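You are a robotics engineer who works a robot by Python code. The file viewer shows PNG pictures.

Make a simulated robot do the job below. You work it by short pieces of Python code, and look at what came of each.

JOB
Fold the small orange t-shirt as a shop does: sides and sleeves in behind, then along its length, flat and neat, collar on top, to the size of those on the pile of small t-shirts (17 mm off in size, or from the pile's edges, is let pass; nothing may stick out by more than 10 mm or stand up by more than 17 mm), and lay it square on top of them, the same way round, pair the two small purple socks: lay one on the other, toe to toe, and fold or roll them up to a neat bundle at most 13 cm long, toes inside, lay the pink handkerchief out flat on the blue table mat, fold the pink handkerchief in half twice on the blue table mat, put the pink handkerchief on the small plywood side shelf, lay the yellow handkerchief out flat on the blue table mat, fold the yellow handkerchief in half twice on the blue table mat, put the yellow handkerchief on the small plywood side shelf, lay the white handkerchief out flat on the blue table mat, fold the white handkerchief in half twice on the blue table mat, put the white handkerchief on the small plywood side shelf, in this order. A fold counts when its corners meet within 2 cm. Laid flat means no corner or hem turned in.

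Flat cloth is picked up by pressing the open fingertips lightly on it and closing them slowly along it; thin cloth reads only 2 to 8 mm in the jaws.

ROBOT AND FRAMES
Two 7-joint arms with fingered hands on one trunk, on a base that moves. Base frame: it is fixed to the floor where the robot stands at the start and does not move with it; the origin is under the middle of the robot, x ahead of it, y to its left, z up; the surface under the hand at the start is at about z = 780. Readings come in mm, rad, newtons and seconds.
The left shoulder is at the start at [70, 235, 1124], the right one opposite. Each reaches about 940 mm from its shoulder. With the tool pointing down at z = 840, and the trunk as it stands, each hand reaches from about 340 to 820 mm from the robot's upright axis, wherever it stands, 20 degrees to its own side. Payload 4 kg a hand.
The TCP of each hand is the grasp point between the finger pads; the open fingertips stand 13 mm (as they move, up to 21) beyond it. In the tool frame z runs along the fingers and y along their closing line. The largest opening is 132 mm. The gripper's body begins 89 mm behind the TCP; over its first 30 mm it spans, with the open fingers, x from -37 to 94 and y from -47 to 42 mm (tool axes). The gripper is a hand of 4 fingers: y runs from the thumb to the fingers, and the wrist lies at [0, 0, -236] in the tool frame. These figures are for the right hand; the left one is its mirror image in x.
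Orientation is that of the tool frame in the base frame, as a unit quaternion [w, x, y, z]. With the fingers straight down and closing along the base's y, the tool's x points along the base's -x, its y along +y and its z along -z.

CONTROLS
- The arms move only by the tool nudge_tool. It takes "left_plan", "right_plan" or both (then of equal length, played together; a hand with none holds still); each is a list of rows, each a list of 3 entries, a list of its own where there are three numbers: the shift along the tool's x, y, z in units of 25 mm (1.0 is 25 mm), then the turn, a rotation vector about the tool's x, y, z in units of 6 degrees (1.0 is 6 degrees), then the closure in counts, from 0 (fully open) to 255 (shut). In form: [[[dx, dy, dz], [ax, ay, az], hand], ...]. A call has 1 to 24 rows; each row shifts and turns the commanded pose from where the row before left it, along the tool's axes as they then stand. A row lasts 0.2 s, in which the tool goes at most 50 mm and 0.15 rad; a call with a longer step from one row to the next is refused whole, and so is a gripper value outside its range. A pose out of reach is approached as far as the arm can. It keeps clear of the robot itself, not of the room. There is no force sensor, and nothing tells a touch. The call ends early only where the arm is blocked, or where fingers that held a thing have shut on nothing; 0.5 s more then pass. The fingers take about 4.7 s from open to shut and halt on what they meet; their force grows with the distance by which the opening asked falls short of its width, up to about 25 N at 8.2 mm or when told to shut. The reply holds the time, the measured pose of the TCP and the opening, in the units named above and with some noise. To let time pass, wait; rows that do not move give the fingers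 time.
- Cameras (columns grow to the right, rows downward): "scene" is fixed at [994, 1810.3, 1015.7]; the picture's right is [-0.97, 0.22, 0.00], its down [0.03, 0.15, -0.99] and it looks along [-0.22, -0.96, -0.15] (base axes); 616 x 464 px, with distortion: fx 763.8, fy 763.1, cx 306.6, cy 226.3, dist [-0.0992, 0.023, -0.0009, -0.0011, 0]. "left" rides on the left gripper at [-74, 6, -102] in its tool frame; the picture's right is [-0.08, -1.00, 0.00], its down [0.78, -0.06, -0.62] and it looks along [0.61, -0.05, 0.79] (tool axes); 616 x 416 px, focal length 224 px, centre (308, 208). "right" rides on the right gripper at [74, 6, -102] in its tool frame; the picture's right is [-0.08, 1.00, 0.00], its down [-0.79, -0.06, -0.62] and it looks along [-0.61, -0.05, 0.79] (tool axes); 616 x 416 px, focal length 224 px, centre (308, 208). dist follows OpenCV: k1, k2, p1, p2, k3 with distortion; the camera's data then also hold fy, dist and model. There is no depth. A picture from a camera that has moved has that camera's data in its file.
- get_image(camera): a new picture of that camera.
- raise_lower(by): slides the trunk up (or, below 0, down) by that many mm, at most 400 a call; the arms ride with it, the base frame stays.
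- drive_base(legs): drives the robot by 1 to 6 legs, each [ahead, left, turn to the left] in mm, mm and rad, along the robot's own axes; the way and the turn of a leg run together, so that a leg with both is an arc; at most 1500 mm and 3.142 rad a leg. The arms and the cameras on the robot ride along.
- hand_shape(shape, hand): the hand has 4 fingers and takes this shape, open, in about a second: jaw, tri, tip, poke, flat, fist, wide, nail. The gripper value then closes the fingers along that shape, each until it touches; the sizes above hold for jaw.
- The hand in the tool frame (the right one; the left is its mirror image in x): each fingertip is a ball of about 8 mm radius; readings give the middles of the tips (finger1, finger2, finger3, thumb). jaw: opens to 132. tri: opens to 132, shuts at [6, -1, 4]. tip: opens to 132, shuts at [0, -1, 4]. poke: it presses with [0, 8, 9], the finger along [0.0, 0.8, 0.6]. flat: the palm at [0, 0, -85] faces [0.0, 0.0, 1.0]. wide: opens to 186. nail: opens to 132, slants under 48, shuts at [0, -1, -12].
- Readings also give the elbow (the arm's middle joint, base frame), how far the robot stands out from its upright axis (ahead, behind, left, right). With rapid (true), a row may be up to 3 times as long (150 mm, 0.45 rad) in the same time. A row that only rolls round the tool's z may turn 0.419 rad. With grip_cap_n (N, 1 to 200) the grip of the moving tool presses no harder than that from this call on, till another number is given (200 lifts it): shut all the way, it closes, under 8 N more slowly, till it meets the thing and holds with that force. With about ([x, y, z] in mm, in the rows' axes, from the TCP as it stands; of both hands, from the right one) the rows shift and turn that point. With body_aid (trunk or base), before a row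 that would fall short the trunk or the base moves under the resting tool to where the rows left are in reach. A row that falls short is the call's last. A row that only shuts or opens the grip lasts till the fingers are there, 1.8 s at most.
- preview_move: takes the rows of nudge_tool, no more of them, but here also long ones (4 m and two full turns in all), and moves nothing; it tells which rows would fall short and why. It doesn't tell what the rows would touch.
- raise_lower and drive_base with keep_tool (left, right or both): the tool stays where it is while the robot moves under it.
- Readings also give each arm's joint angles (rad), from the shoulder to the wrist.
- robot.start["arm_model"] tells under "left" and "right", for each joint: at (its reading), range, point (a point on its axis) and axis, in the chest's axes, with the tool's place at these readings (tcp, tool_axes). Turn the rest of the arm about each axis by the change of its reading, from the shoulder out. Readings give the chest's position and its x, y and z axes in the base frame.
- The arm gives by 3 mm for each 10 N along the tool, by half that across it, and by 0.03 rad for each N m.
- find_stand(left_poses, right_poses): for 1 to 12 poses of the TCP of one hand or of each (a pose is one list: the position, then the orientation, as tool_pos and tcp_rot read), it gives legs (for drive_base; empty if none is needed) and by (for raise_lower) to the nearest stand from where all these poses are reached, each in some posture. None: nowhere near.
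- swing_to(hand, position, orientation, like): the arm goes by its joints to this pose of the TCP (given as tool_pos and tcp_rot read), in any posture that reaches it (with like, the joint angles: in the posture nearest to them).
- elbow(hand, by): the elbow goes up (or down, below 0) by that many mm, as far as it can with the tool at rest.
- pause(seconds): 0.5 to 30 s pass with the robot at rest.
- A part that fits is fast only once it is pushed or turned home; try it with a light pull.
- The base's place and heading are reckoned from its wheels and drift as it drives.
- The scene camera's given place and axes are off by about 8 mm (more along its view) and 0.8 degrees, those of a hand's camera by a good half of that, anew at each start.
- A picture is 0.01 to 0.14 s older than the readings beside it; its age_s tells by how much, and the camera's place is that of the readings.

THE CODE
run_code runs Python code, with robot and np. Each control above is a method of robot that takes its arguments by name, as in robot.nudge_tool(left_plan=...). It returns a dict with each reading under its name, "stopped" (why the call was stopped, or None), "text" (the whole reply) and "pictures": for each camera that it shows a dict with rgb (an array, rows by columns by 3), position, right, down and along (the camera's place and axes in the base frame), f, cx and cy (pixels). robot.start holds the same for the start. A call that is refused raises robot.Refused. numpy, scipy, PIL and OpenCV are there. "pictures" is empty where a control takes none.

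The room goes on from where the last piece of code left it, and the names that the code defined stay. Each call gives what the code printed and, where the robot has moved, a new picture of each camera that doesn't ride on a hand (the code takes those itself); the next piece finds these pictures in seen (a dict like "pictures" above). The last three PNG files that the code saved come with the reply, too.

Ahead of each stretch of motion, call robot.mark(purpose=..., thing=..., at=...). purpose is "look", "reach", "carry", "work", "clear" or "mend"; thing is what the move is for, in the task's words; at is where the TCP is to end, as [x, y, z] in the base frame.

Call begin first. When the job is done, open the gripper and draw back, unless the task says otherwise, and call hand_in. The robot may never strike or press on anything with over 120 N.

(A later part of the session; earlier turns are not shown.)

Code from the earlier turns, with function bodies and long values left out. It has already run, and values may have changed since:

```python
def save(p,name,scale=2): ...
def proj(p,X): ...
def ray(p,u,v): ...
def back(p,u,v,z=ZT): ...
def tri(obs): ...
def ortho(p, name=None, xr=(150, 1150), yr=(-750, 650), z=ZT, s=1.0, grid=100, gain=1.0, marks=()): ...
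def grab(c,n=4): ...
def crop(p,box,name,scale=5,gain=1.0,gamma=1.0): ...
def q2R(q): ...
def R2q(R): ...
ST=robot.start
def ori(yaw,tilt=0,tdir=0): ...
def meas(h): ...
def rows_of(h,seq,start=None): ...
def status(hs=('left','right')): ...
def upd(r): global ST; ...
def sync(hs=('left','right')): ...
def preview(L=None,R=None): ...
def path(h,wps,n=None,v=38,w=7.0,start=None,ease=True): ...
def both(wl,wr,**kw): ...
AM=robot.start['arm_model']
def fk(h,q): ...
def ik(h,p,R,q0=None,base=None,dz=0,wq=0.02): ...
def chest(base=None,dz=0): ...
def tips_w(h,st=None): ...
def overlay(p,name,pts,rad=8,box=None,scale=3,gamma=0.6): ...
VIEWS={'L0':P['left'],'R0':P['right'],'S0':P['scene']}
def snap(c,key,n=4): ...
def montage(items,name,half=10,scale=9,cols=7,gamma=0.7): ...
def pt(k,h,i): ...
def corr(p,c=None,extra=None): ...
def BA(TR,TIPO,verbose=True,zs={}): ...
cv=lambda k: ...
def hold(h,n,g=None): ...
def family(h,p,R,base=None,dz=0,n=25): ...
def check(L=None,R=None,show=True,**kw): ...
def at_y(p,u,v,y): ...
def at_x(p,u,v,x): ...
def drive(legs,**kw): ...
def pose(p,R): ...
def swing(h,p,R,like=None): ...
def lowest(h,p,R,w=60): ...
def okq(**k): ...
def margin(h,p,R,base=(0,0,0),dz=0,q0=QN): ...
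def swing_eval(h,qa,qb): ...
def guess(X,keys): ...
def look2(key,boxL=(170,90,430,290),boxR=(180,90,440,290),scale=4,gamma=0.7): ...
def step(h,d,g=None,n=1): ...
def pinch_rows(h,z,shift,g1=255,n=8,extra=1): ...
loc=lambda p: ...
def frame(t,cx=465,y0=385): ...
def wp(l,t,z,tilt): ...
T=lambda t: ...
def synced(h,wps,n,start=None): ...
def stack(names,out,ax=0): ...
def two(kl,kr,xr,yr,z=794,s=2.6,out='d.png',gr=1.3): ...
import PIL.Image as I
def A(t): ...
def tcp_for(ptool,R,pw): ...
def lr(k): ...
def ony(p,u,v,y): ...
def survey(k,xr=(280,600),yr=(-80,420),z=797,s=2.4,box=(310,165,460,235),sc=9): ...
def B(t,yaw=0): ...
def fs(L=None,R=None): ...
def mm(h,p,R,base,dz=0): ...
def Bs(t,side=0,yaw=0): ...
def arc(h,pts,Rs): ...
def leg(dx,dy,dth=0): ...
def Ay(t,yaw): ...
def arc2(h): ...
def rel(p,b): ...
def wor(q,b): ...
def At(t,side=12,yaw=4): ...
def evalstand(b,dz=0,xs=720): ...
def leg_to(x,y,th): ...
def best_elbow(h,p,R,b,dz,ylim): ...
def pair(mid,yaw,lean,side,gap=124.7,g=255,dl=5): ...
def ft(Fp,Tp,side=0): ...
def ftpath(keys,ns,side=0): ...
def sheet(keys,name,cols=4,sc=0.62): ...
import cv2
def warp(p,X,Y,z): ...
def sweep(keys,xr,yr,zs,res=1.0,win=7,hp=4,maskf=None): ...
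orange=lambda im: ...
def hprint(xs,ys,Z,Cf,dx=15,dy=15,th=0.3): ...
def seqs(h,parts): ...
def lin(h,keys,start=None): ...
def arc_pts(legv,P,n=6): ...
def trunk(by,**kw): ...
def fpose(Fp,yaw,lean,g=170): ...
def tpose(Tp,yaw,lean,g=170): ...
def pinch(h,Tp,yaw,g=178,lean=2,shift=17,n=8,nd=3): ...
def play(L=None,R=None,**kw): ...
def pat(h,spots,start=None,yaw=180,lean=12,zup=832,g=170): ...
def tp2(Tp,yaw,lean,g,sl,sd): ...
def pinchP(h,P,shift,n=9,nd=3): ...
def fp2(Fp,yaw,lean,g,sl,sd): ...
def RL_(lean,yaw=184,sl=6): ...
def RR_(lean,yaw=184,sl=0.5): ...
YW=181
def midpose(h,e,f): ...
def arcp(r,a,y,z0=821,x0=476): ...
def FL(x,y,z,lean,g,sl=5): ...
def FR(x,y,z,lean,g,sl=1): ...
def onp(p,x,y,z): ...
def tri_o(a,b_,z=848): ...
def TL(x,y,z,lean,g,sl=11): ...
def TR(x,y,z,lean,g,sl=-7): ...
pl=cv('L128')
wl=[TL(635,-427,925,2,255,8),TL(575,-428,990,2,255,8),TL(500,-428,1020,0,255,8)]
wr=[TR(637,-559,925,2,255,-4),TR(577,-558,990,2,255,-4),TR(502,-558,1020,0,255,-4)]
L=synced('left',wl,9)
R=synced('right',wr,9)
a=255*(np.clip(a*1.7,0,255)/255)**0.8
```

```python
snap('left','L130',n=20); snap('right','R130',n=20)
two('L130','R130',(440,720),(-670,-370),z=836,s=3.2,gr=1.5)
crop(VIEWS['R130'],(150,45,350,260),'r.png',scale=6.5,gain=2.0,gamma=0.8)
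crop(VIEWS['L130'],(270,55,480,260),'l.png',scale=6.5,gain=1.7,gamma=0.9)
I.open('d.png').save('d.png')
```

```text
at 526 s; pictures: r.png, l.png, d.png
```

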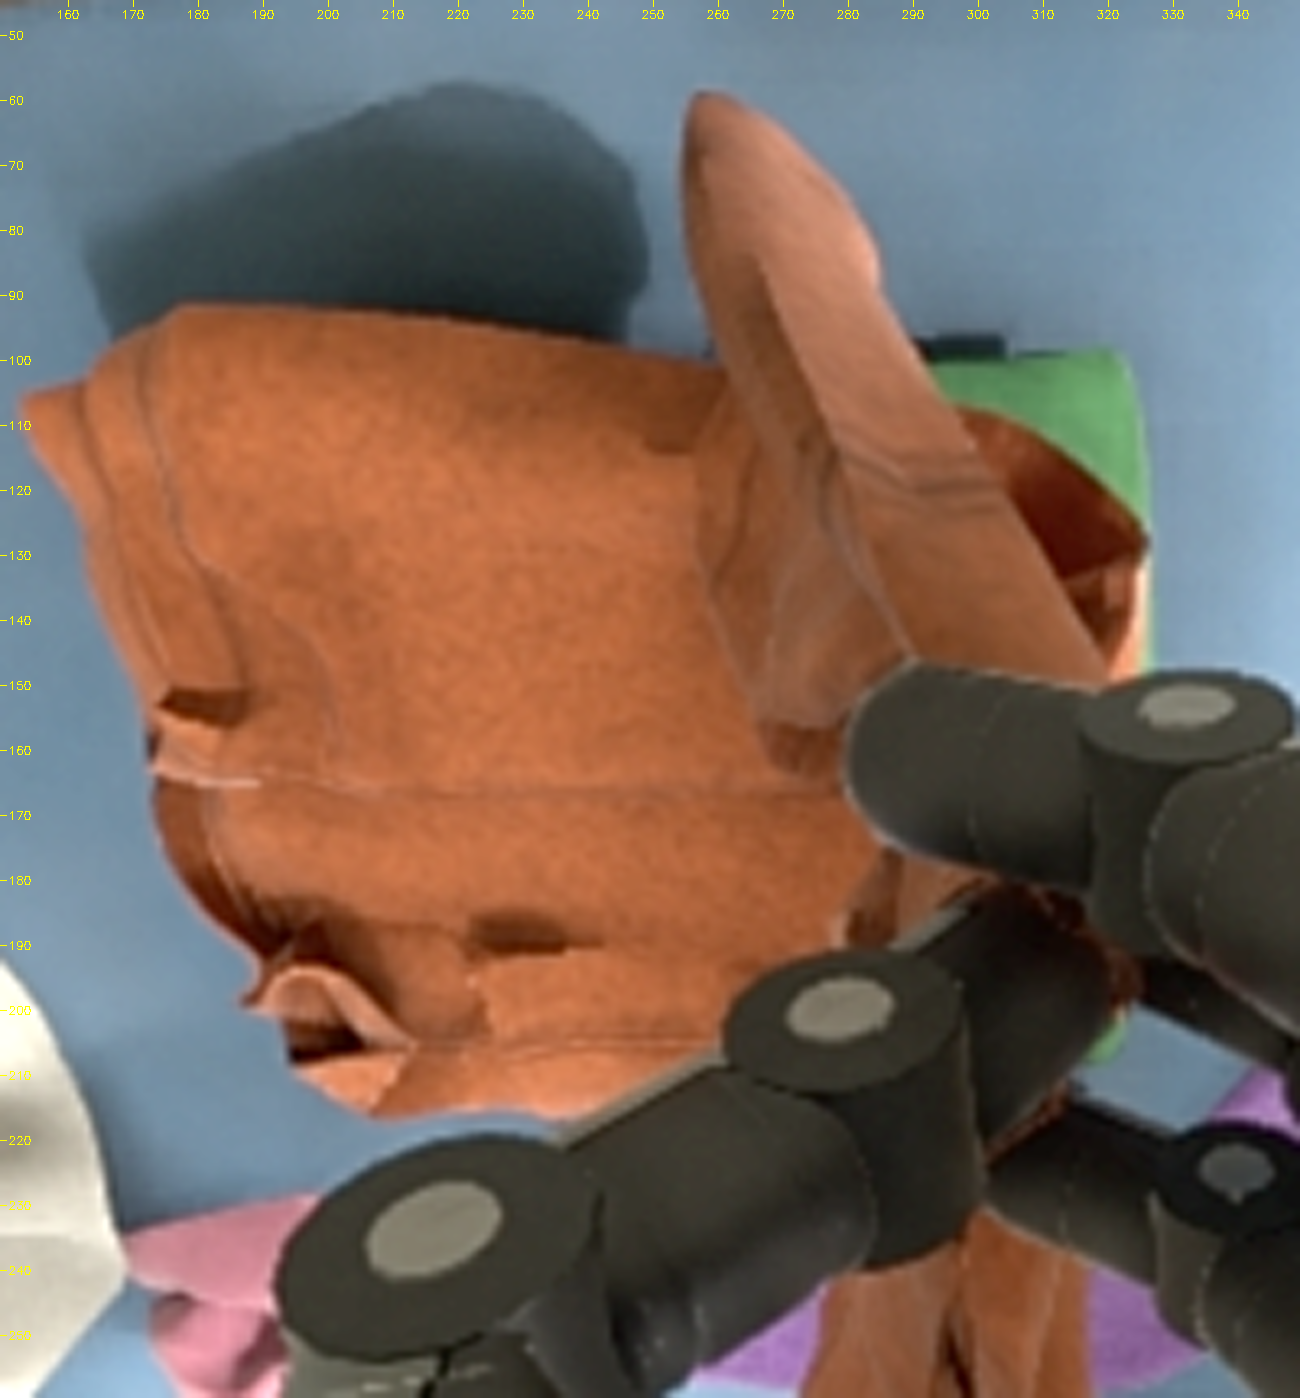

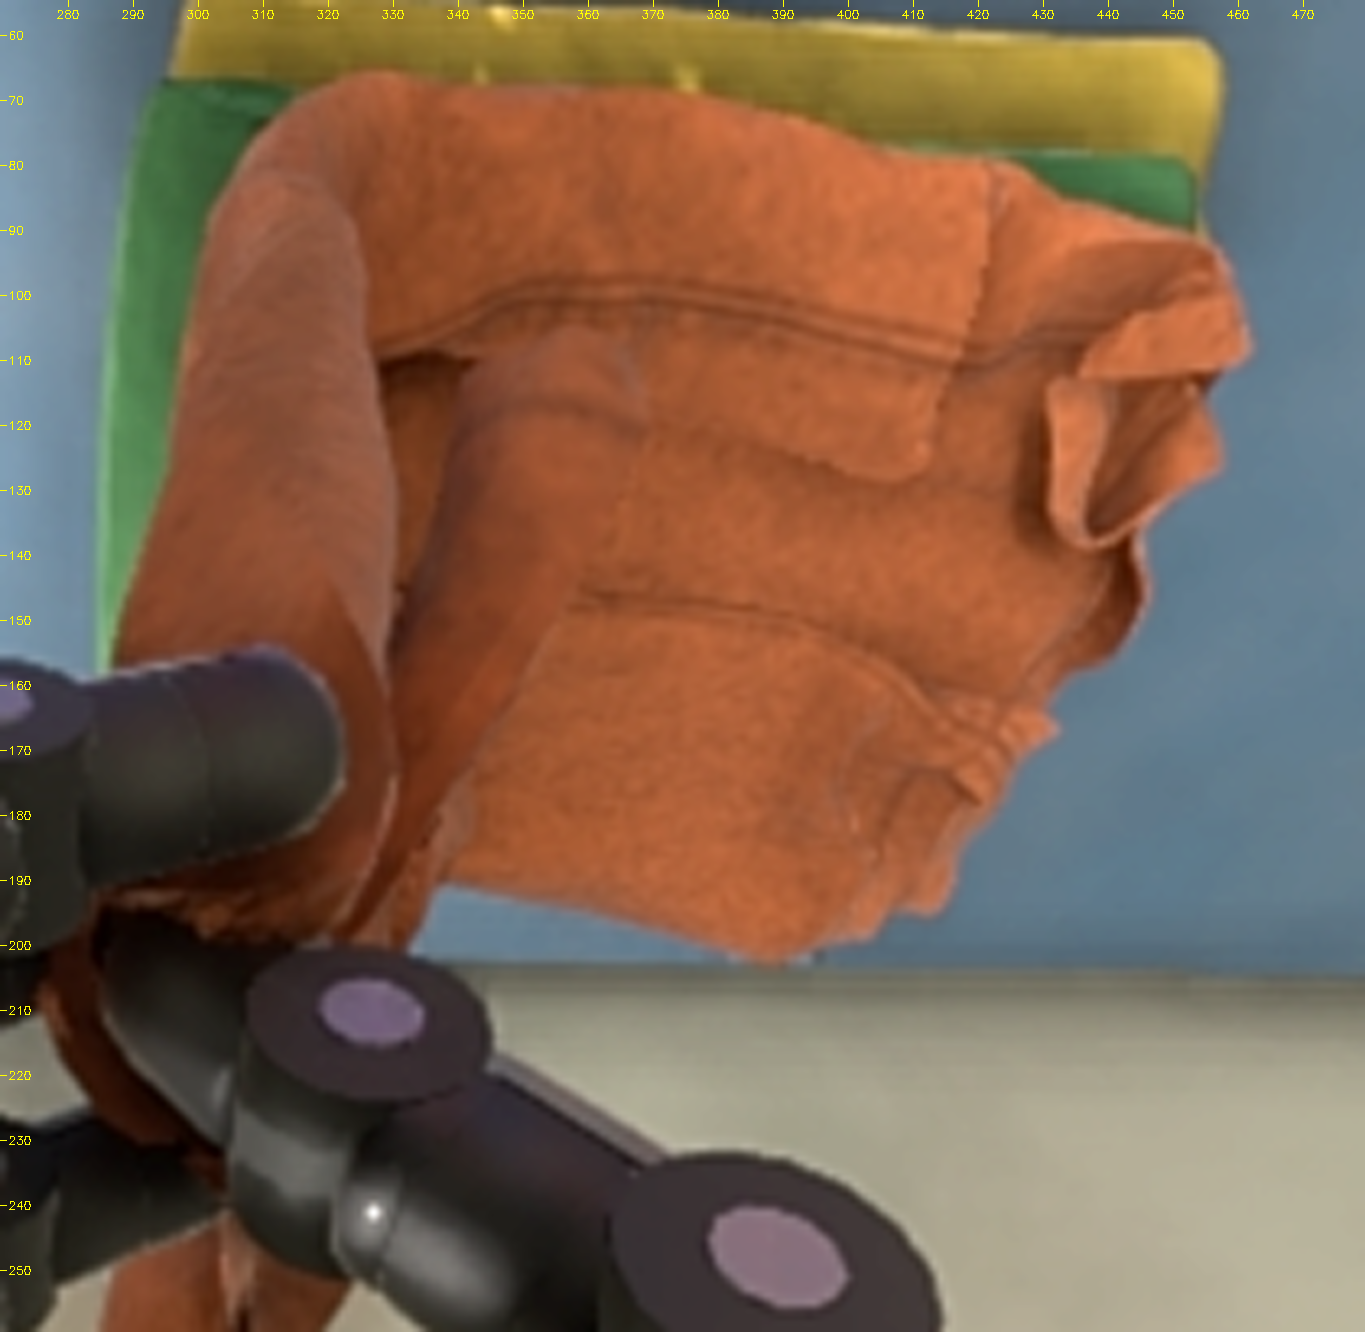

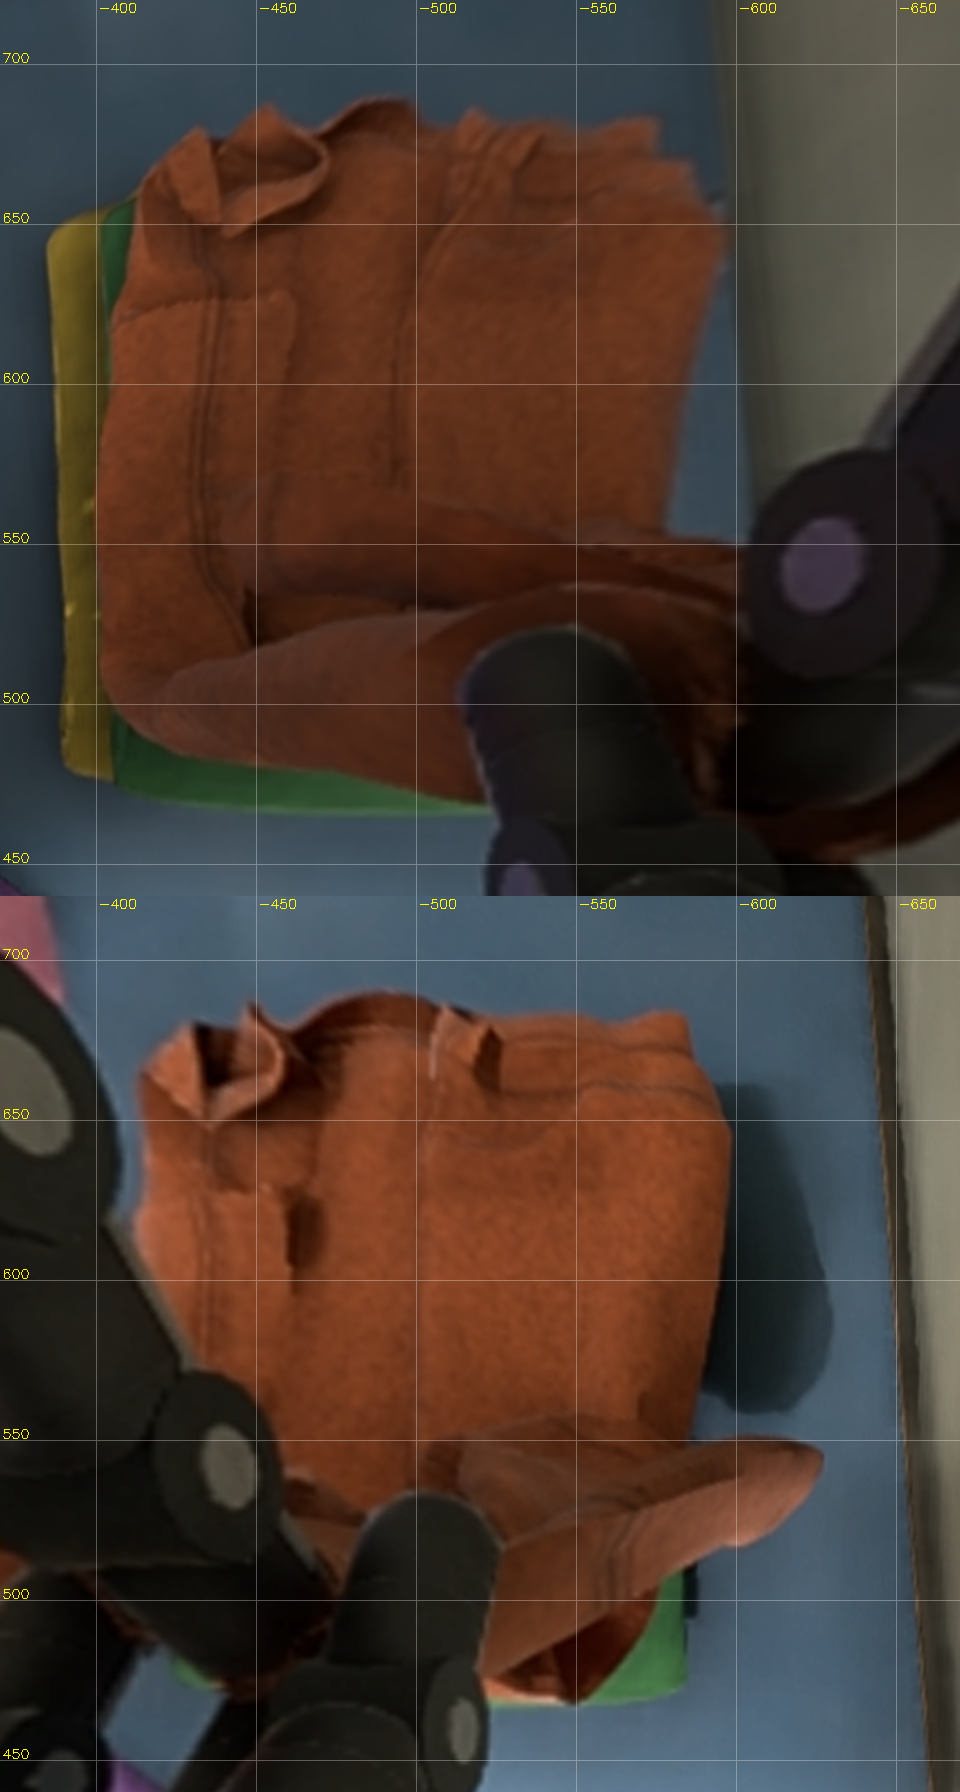

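```python
ks=[k for k in VIEWS if k[0] in 'LR' and k[1:].isdigit() and 40<=int(k[1:])<=110]
print(ks)
def contact(keys,name,cols=5,sz=(308,208)):
    ims=[]
    for k in keys:
        a=VIEWS[k]['rgb'].astype(np.float32); a=255*(np.clip(a/np.percentile(a,99.5),0,1))**0.8
        im=cv2.resize(a.astype(np.uint8),sz,interpolation=cv2.INTER_AREA); cv2.putText(im,k,(4,18),0,0.6,(255,255,0),2); ims.append(im)
    while len(ims)%cols: ims.append(np.zeros_like(ims[0]))
    I.fromarray(np.vstack([np.hstack(ims[i:i+cols]) for i in range(0,len(ims),cols)])).save(name)
Lk=[k for k in ks if k[0]=='L']
contact(Lk[:35],'c1.png'); contact(Lk[35:],'c2.png')
```

```text
['L40', 'R40', 'L41', 'L42', 'L43', 'R43', 'L44', 'R44', 'L45', 'R45', 'L46', 'R46', 'L47', 'R47', 'R48', 'L48', 'R49', 'L49', 'L50', 'R50', 'L51', 'R51', 'L52', 'R52', 'L53', 'R53', 'L54', 'R54', 'L55', 'R55', 'L56', 'R56', 'L57', 'R57', 'L58', 'R58', 'L59', 'R59', 'L61', 'R61', 'L62', 'R62', 'L63', 'R63', 'L64', 'R64', 'L65', 'R65', 'L66', 'R66', 'L67', 'R67', 'L68', 'R68', 'L69', 'R69', 'L70', 'R70', 'L71', 'R71', 'L72', 'R72', 'L73', 'R73', 'L74', 'R74', 'L75', 'R75', 'L76', 'R76', 'L77', 'R77', 'L78', 'R78', 'L79', 'R79', 'L80', 'R80', 'L81', 'R81', 'L82', 'R82', 'L83', 'R83', 'L84', 'R84', 'L85', 'R85', 'L86', 'R86', 'L87', 'R87', 'L88', 'R88', 'L89', 'R89', 'L90', 'R90', 'L91', 'R91', 'L92', 'R92', 'L93', 'R93', 'L94', 'R94', 'L95', 'R95', 'L96', 'R96', 'L97', 'R97', 'L98', 'R98', 'L99', 'R99', 'L100', 'R100', 'L101', 'R101', 'L102', 'L103', 'R103', 'L104', 'R104', 'L105', 'R105', 'L106', 'R106', 'L107', 'R107', 'L108', 'R108', 'L109', 'R109', 'L110', 'R110']
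at 526 s; pictures: c1.png, c2.png
```

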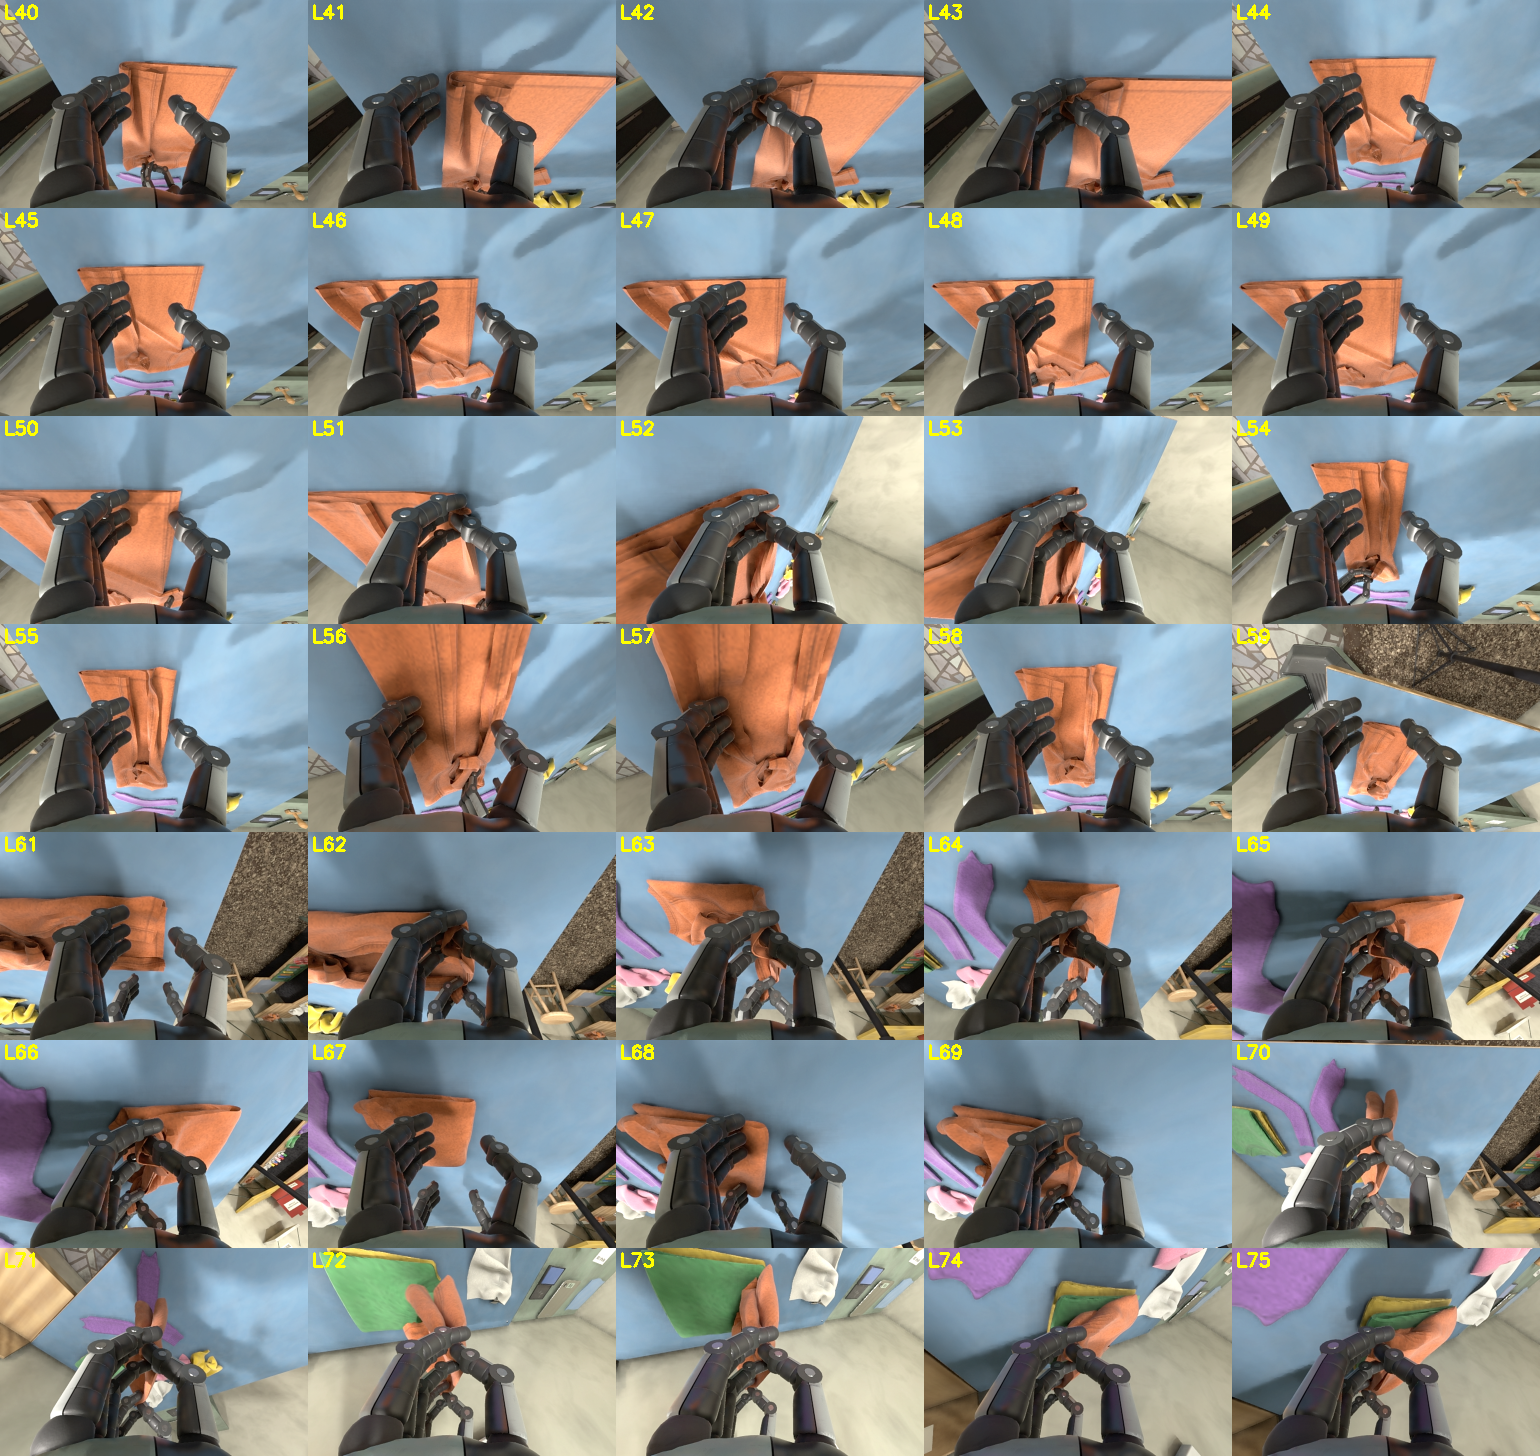

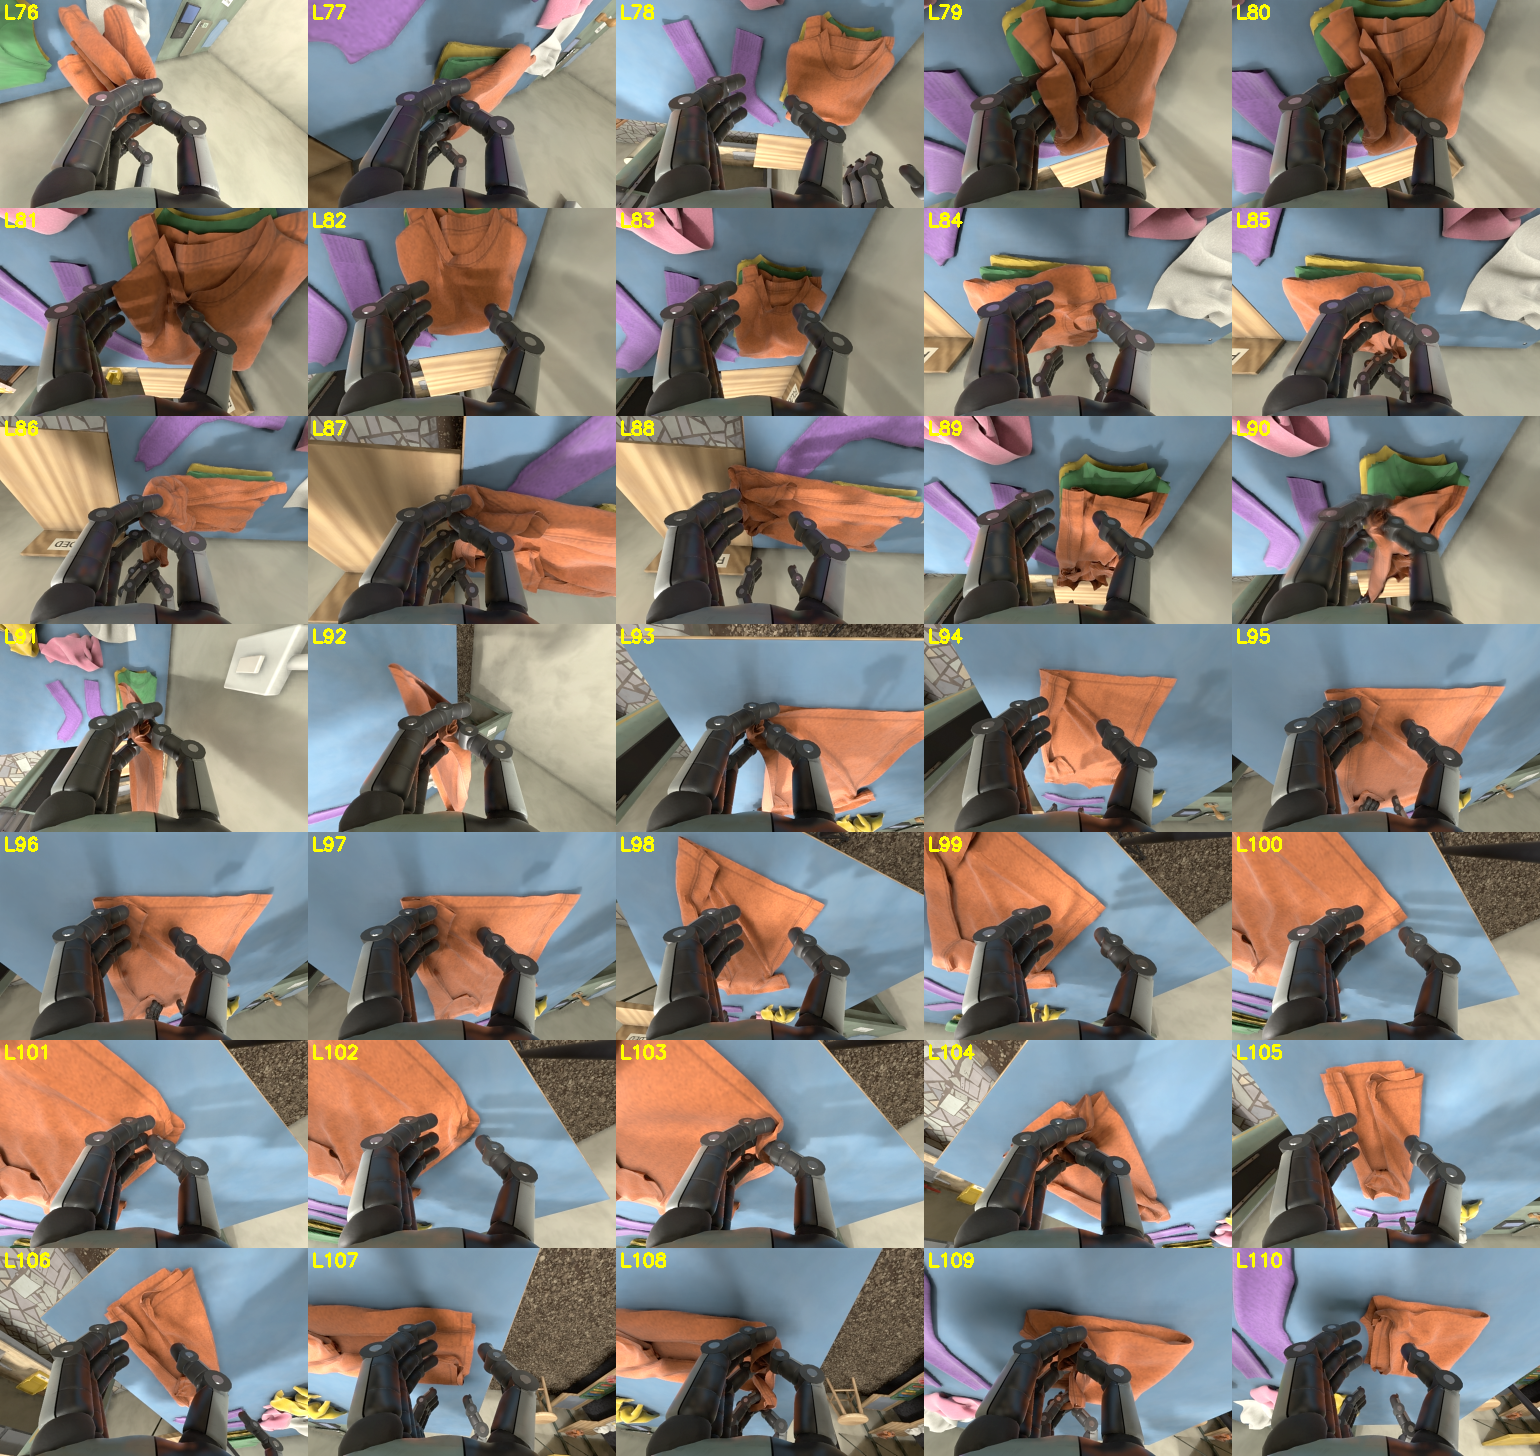

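```python
ortho(cv('R106'),'_a.png',xr=(340,620),yr=(-60,300),z=797,s=3.2,grid=50,gain=1.3)
ortho(cv('R105'),'_b.png',xr=(340,620),yr=(-60,300),z=797,s=3.2,grid=50,gain=1.3)
stack(['_a.png','_b.png'],'d.png')
a=np.vstack([np.hstack([VIEWS['R86']['rgb'],VIEWS['L86']['rgb']]),np.hstack([VIEWS['R88']['rgb'],VIEWS['L88']['rgb']])]).astype(np.float32); a=255*np.clip(a*1.5/255,0,1)**0.8
I.fromarray(a.astype(np.uint8)).resize((1848,1248),I.LANCZOS).save('h.png')
for k in ('R86','R87','R88'):
    st=VIEWS[k]['st']; print(k,st['robot x, y, heading'],st['left_tool_pos'],st['right_tool_pos'],st['right_elbow'],st['chest position'],np.round(q2R(st['right_tcp_rot']).apply([0,0,1]),2))
I.open('d.png').save('d.png')
```

```text
R86 [-59.9, -77.5, -0.495] [399.1, -416.7, 968.2] [412.3, -542.8, 968.4] [111.0, -543.0, 1333.0] [-47.9, -73.0, 1196.8] [ 0. -0. -1.]
R87 [-59.9, -77.4, -0.495] [305.6, -422.4, 815.7] [314.8, -548.2, 815.5] [58.0, -612.1, 1253.1] [-48.5, -73.1, 1196.7] [ 0. -0. -1.]
R88 [-59.9, -77.4, -0.495] [350.2, -400.1, 925.4] [385.0, -535.3, 925.5] [95.9, -573.1, 1303.1] [-48.0, -73.1, 1198.6] [-0. -0. -1.]
at 526 s; pictures: _b.png, h.png, d.png
```

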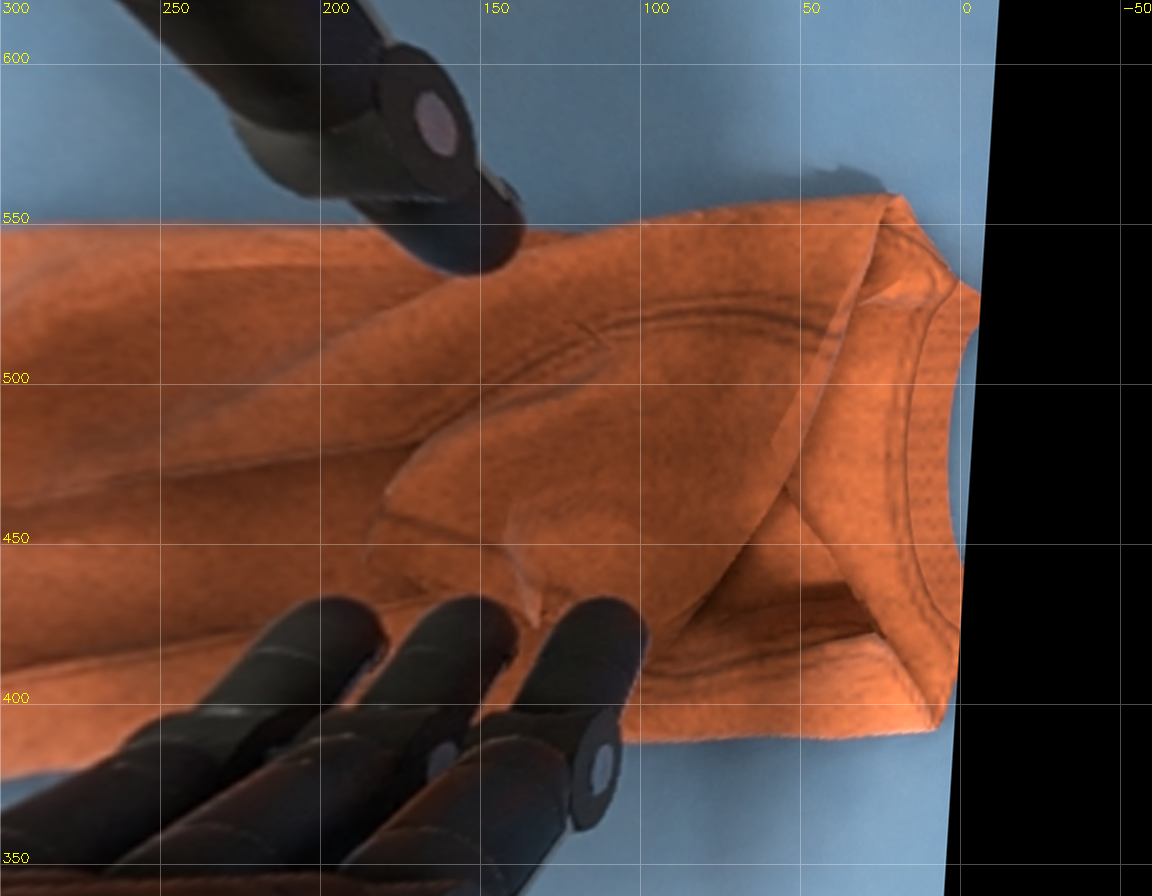

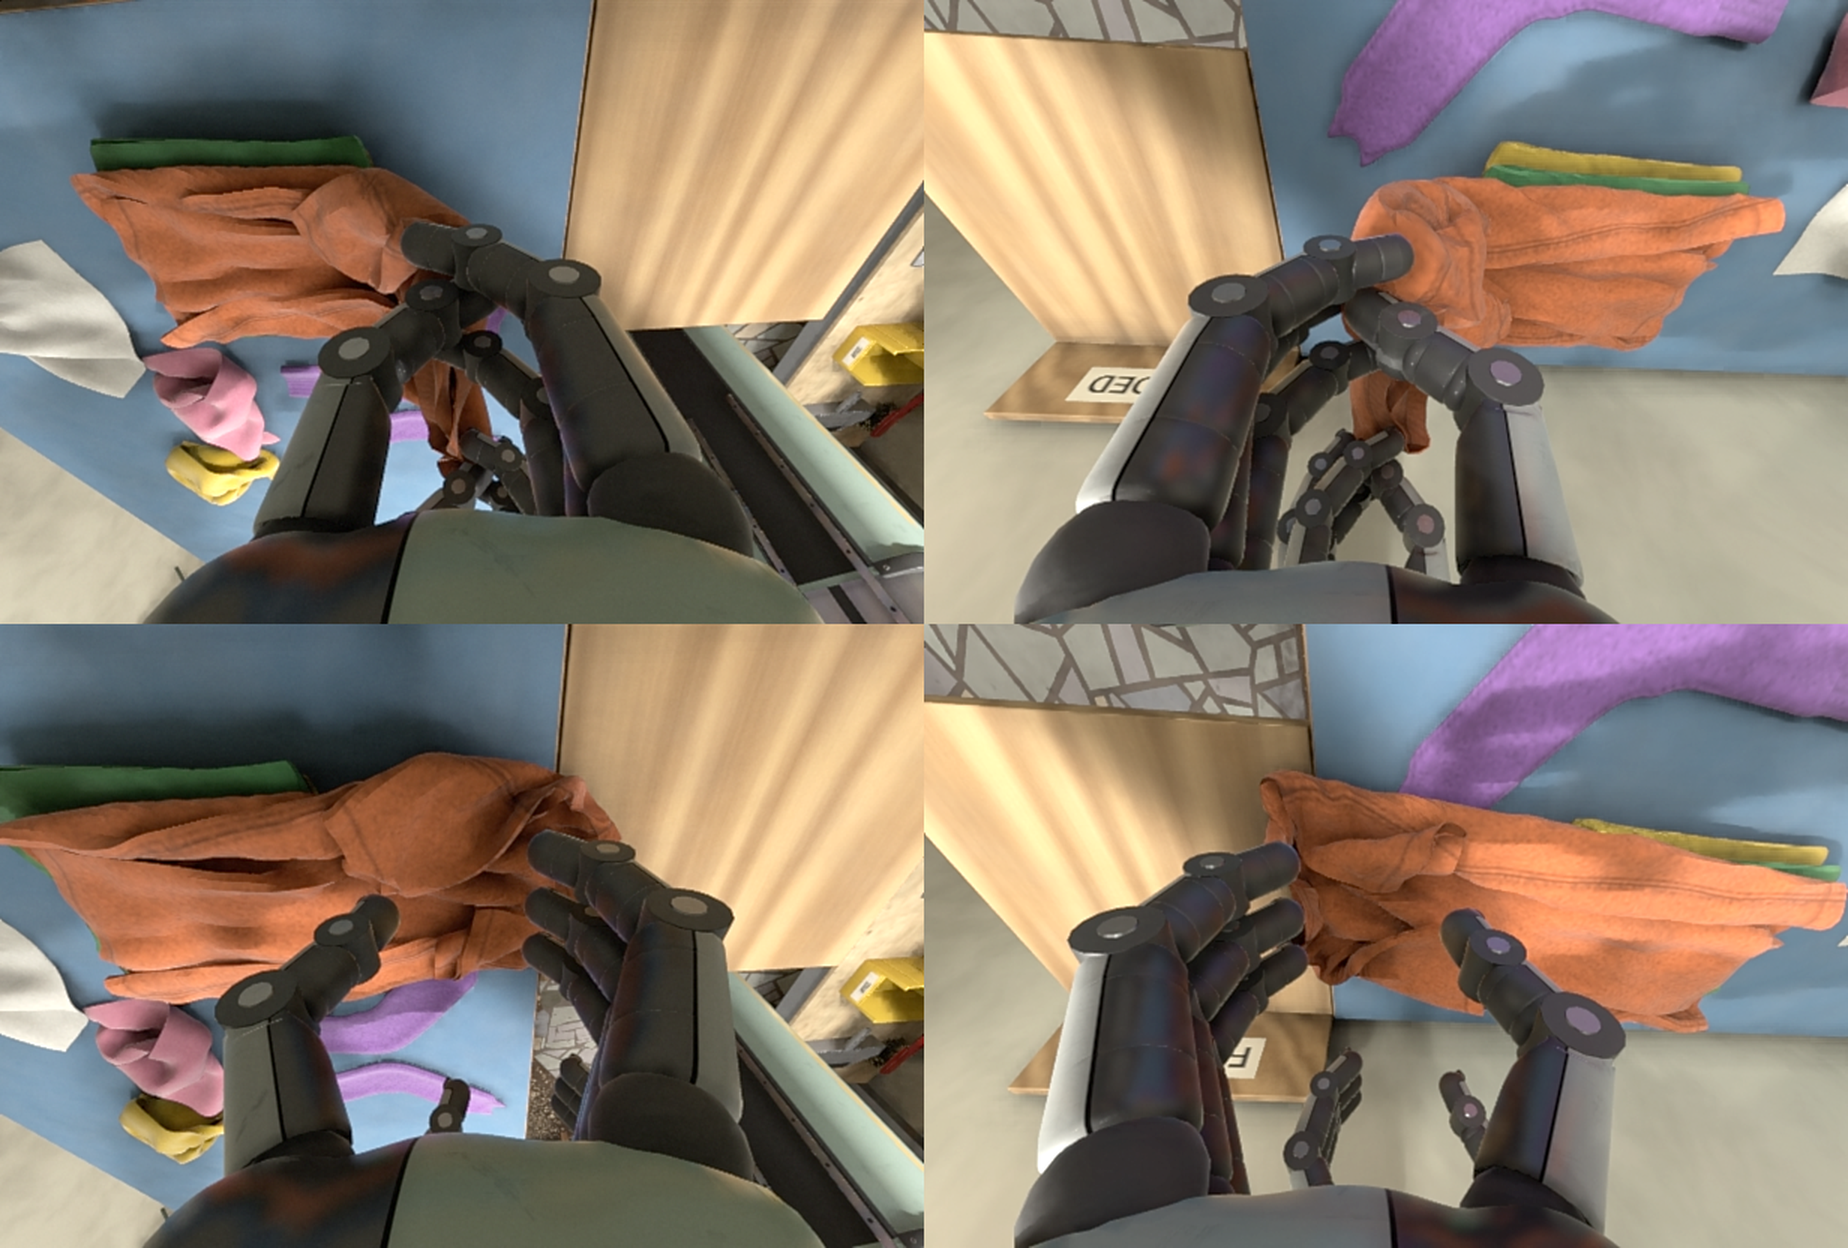

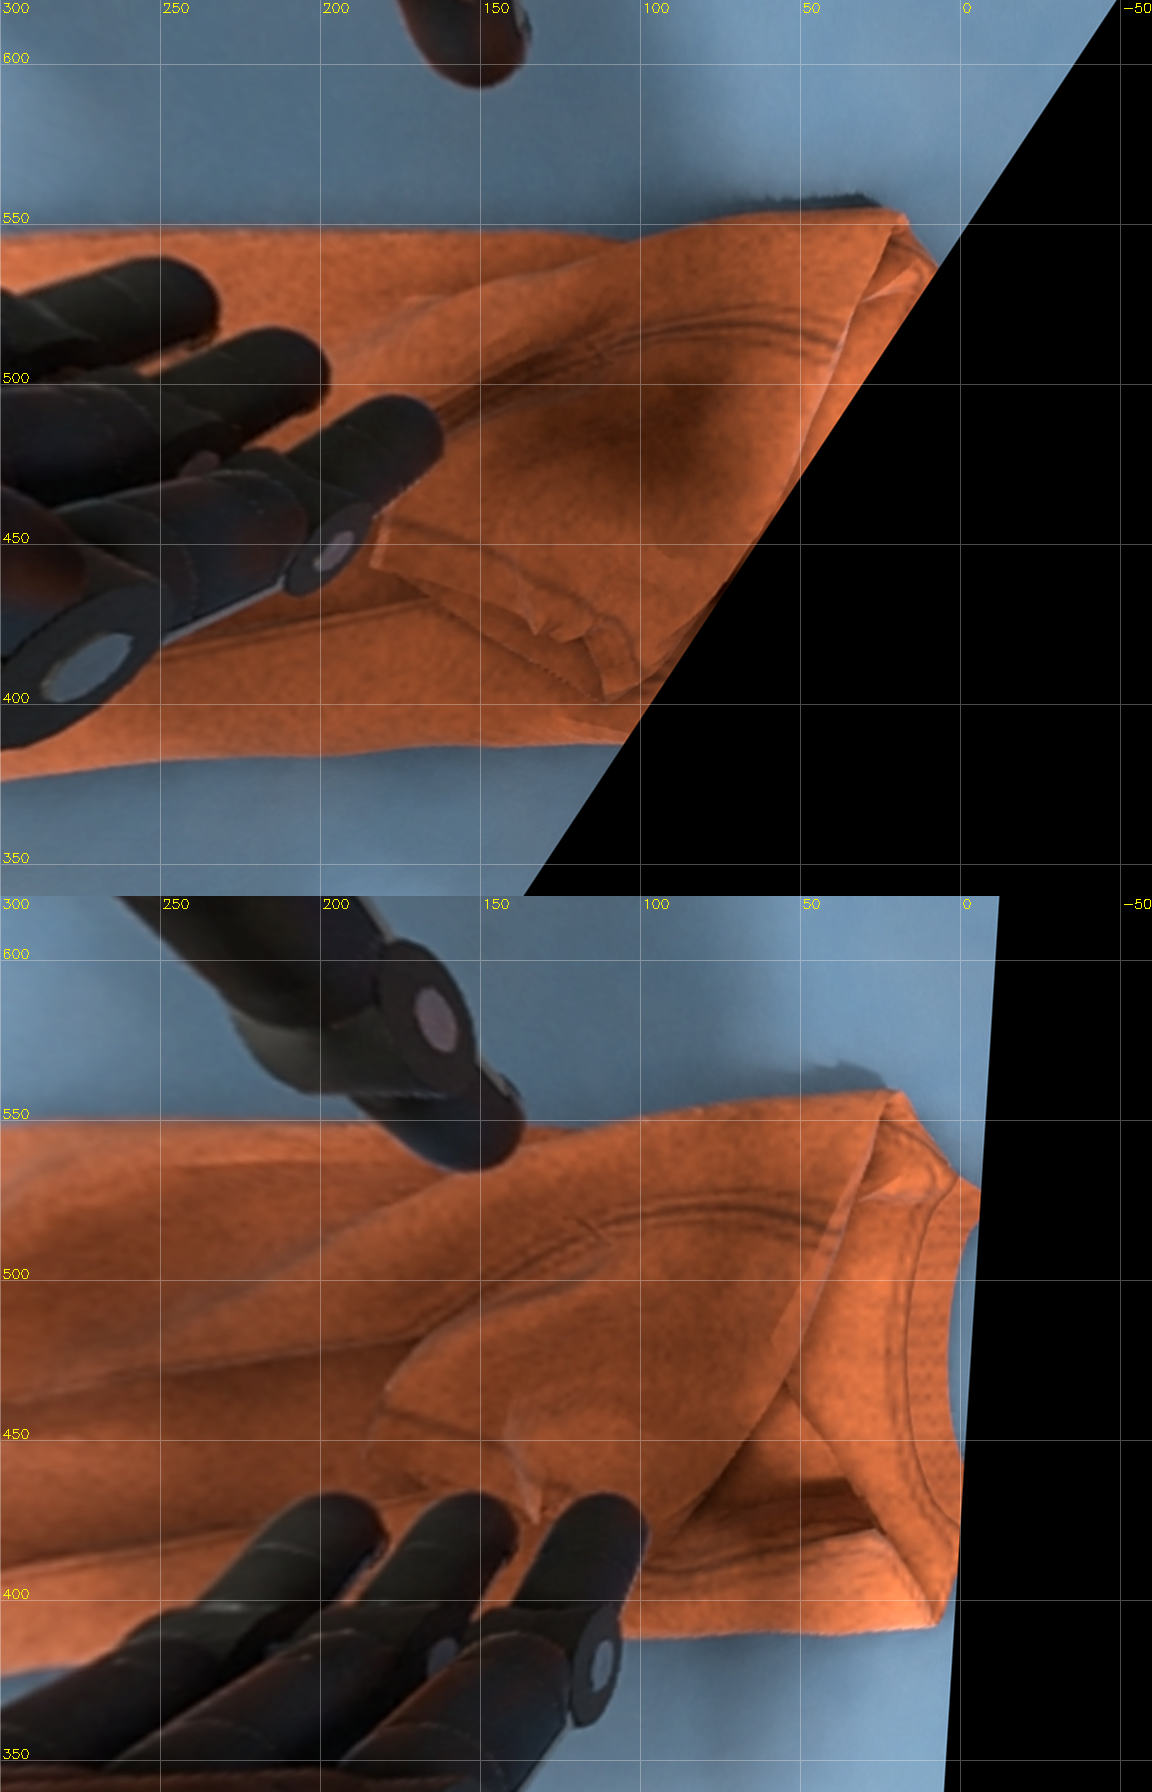

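```python
print(ST["right joints allow a turn about the tool's z of"],AM['right']['range'])
b=tuple(ST['robot x, y, heading'])
def RW(yaw,lean,ld=180): return ori(yaw,lean,ld)
for p,yaw,lean in [((470,-560,1030),240,8),((440,-562,1040),280,15),((410,-565,1045),300,22),((385,-565,1045),300,28),((385,-565,1045),315,28),((460,-565,1010),300,8),((560,-565,925),290,5),((640,-565,870),240,0),((640,-565,870),300,0)]:
    print(p,yaw,lean,best_elbow('right',np.array(p,float),RW(yaw,lean),b,0,-610),best_elbow('right',np.array(p,float),RW(yaw,lean),b,0,-700), np.round(margin('right',np.array(p,float),RW(yaw,lean),base=b)[1],2))
for p,lean in [((440,-428,1040),10),((385,-428,1045),15),((385,-428,1045),25)]:
    print(p,mm('left',np.array(p,float),RL_(lean,YW,8),b))
```

```text
[4.014, -1.92] [[-1.15192, 2.96706], [-0.40143, 2.56563], [-2.56563, 2.56563], [0.03491, 2.51327], [-1.46608, 1.46608], [-2.00713, 2.00713], [-3.00197, 3.00197]]
(470, -560, 1030) 240 8 (0.18, array([ 229., -571., 1416.])) (0.18, array([ 229., -571., 1416.])) [ 2.2  0.5 -2.4  1.6 -1.3  0.6 -2.2]
(440, -562, 1040) 280 15 (0.05, array([ 237., -549., 1437.])) (0.05, array([ 237., -549., 1437.])) [ 2.3  0.5 -2.5  1.6 -1.3  0.7 -2.9]
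(410, -565, 1045) 300 22 (-0.59, array([ 226., -539., 1459.])) (-0.59, array([ 226., -539., 1459.])) [ 2.4  0.4 -2.6  1.8 -1.2  0.7 -3. ]
(385, -565, 1045) 300 28 (-0.7, array([ 230., -537., 1457.])) (-0.7, array([ 230., -537., 1457.])) [ 2.4  0.4 -2.6  1.8 -1.2  0.8 -3. ]
(385, -565, 1045) 315 28 (-1.2, array([ 225., -525., 1473.])) (-1.2, array([ 225., -525., 1473.])) [ 2.4  0.4 -2.6  2.  -1.1  0.7 -3. ]
(460, -565, 1010) 300 8 (-0.26, array([ 223., -557., 1441.])) (-0.26, array([ 223., -557., 1441.])) [ 2.3  0.5 -2.6  1.7 -1.   0.6 -3. ]
(560, -565, 925) 290 5 (0.0, array([ 313., -532., 1352.])) (0.0, array([ 313., -532., 1352.])) [ 2.   0.3 -2.5  1.2 -1.   0.6 -3. ]
(640, -565, 870) 240 0 (0.3, array([ 364., -484., 1247.])) (0.3, array([ 364., -484., 1247.])) [ 1.6  0.1 -2.3  0.6 -1.2  0.6 -2.4]
(640, -565, 870) 300 0 (-0.3, array([ 347., -503., 1308.])) (-0.3, array([ 347., -503., 1308.])) [ 1.8  0.2 -2.6  1.1 -0.8  0.6 -3. ]
(440, -428, 1040) 0.25
(385, -428, 1045) 0.25
(385, -428, 1045) 0.28
at 526 s; pictures: none, as the robot has not moved
```

```python
robot.mark(purpose='mend',thing='small orange t-shirt',at=[440,-495,1045])
L,R=both([((438,-427,1045),RL_(8,YW,8),255)],[((442,-562,1043),RW(274,10),255)],n=12)
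play(L=L,R=R)
def views(k,boxL=(150,40,520,330),boxR=(120,20,490,310),sb=(210,80,340,190),g=1.7):
    snap('left','L'+k,n=10); snap('right','R'+k,n=10); snap('scene','S'+k,n=16)
    crop(VIEWS['L'+k],boxL,'l.png',scale=3.5,gain=g,gamma=0.8); crop(VIEWS['R'+k],boxR,'r.png',scale=3.5,gain=g*1.15,gamma=0.8); crop(VIEWS['S'+k],sb,'s.png',scale=9,gamma=0.6)
views('131',boxR=(120,0,520,330))
```

```text
left pos [ 437.1 -428.6 1046. ] err [-0.9 -1.6  1. ] rot err deg [ 0.   0.1 -0.1] w 0.0 g 255 
   q [1.957, -0.15, -1.712, 1.381, -1.241, 0.469, 0.463] elbow [492.0, -86.0, 1373.0] 
   tips [[-22.8, -3.8, -0.4], [0.1, 15.5, 7.1], [23.3, -0.3, 2.6], [0.0, -2.2, -0.2]]
right pos [ 441.7 -563.  1043.6] err [-0.3 -1.   0.6] rot err deg [ 0.  -0.1  0.1] w 0.0 g 255 
   q [2.311, 0.593, -2.403, 1.696, -1.306, 0.614, -2.752] elbow [194.0, -572.3, 1434.1] 
   tips [[22.9, -6.7, -1.5], [-0.3, 16.2, 8.3], [-22.7, -6.9, 0.0], [-0.3, 1.9, -1.4]]
t 530.5 base [77.0, -68.7, -0.412] chest [92.8, -80.0, 1251.0] stopped None
at 533 s; pictures: scene, l.png, r.png, s.png
```

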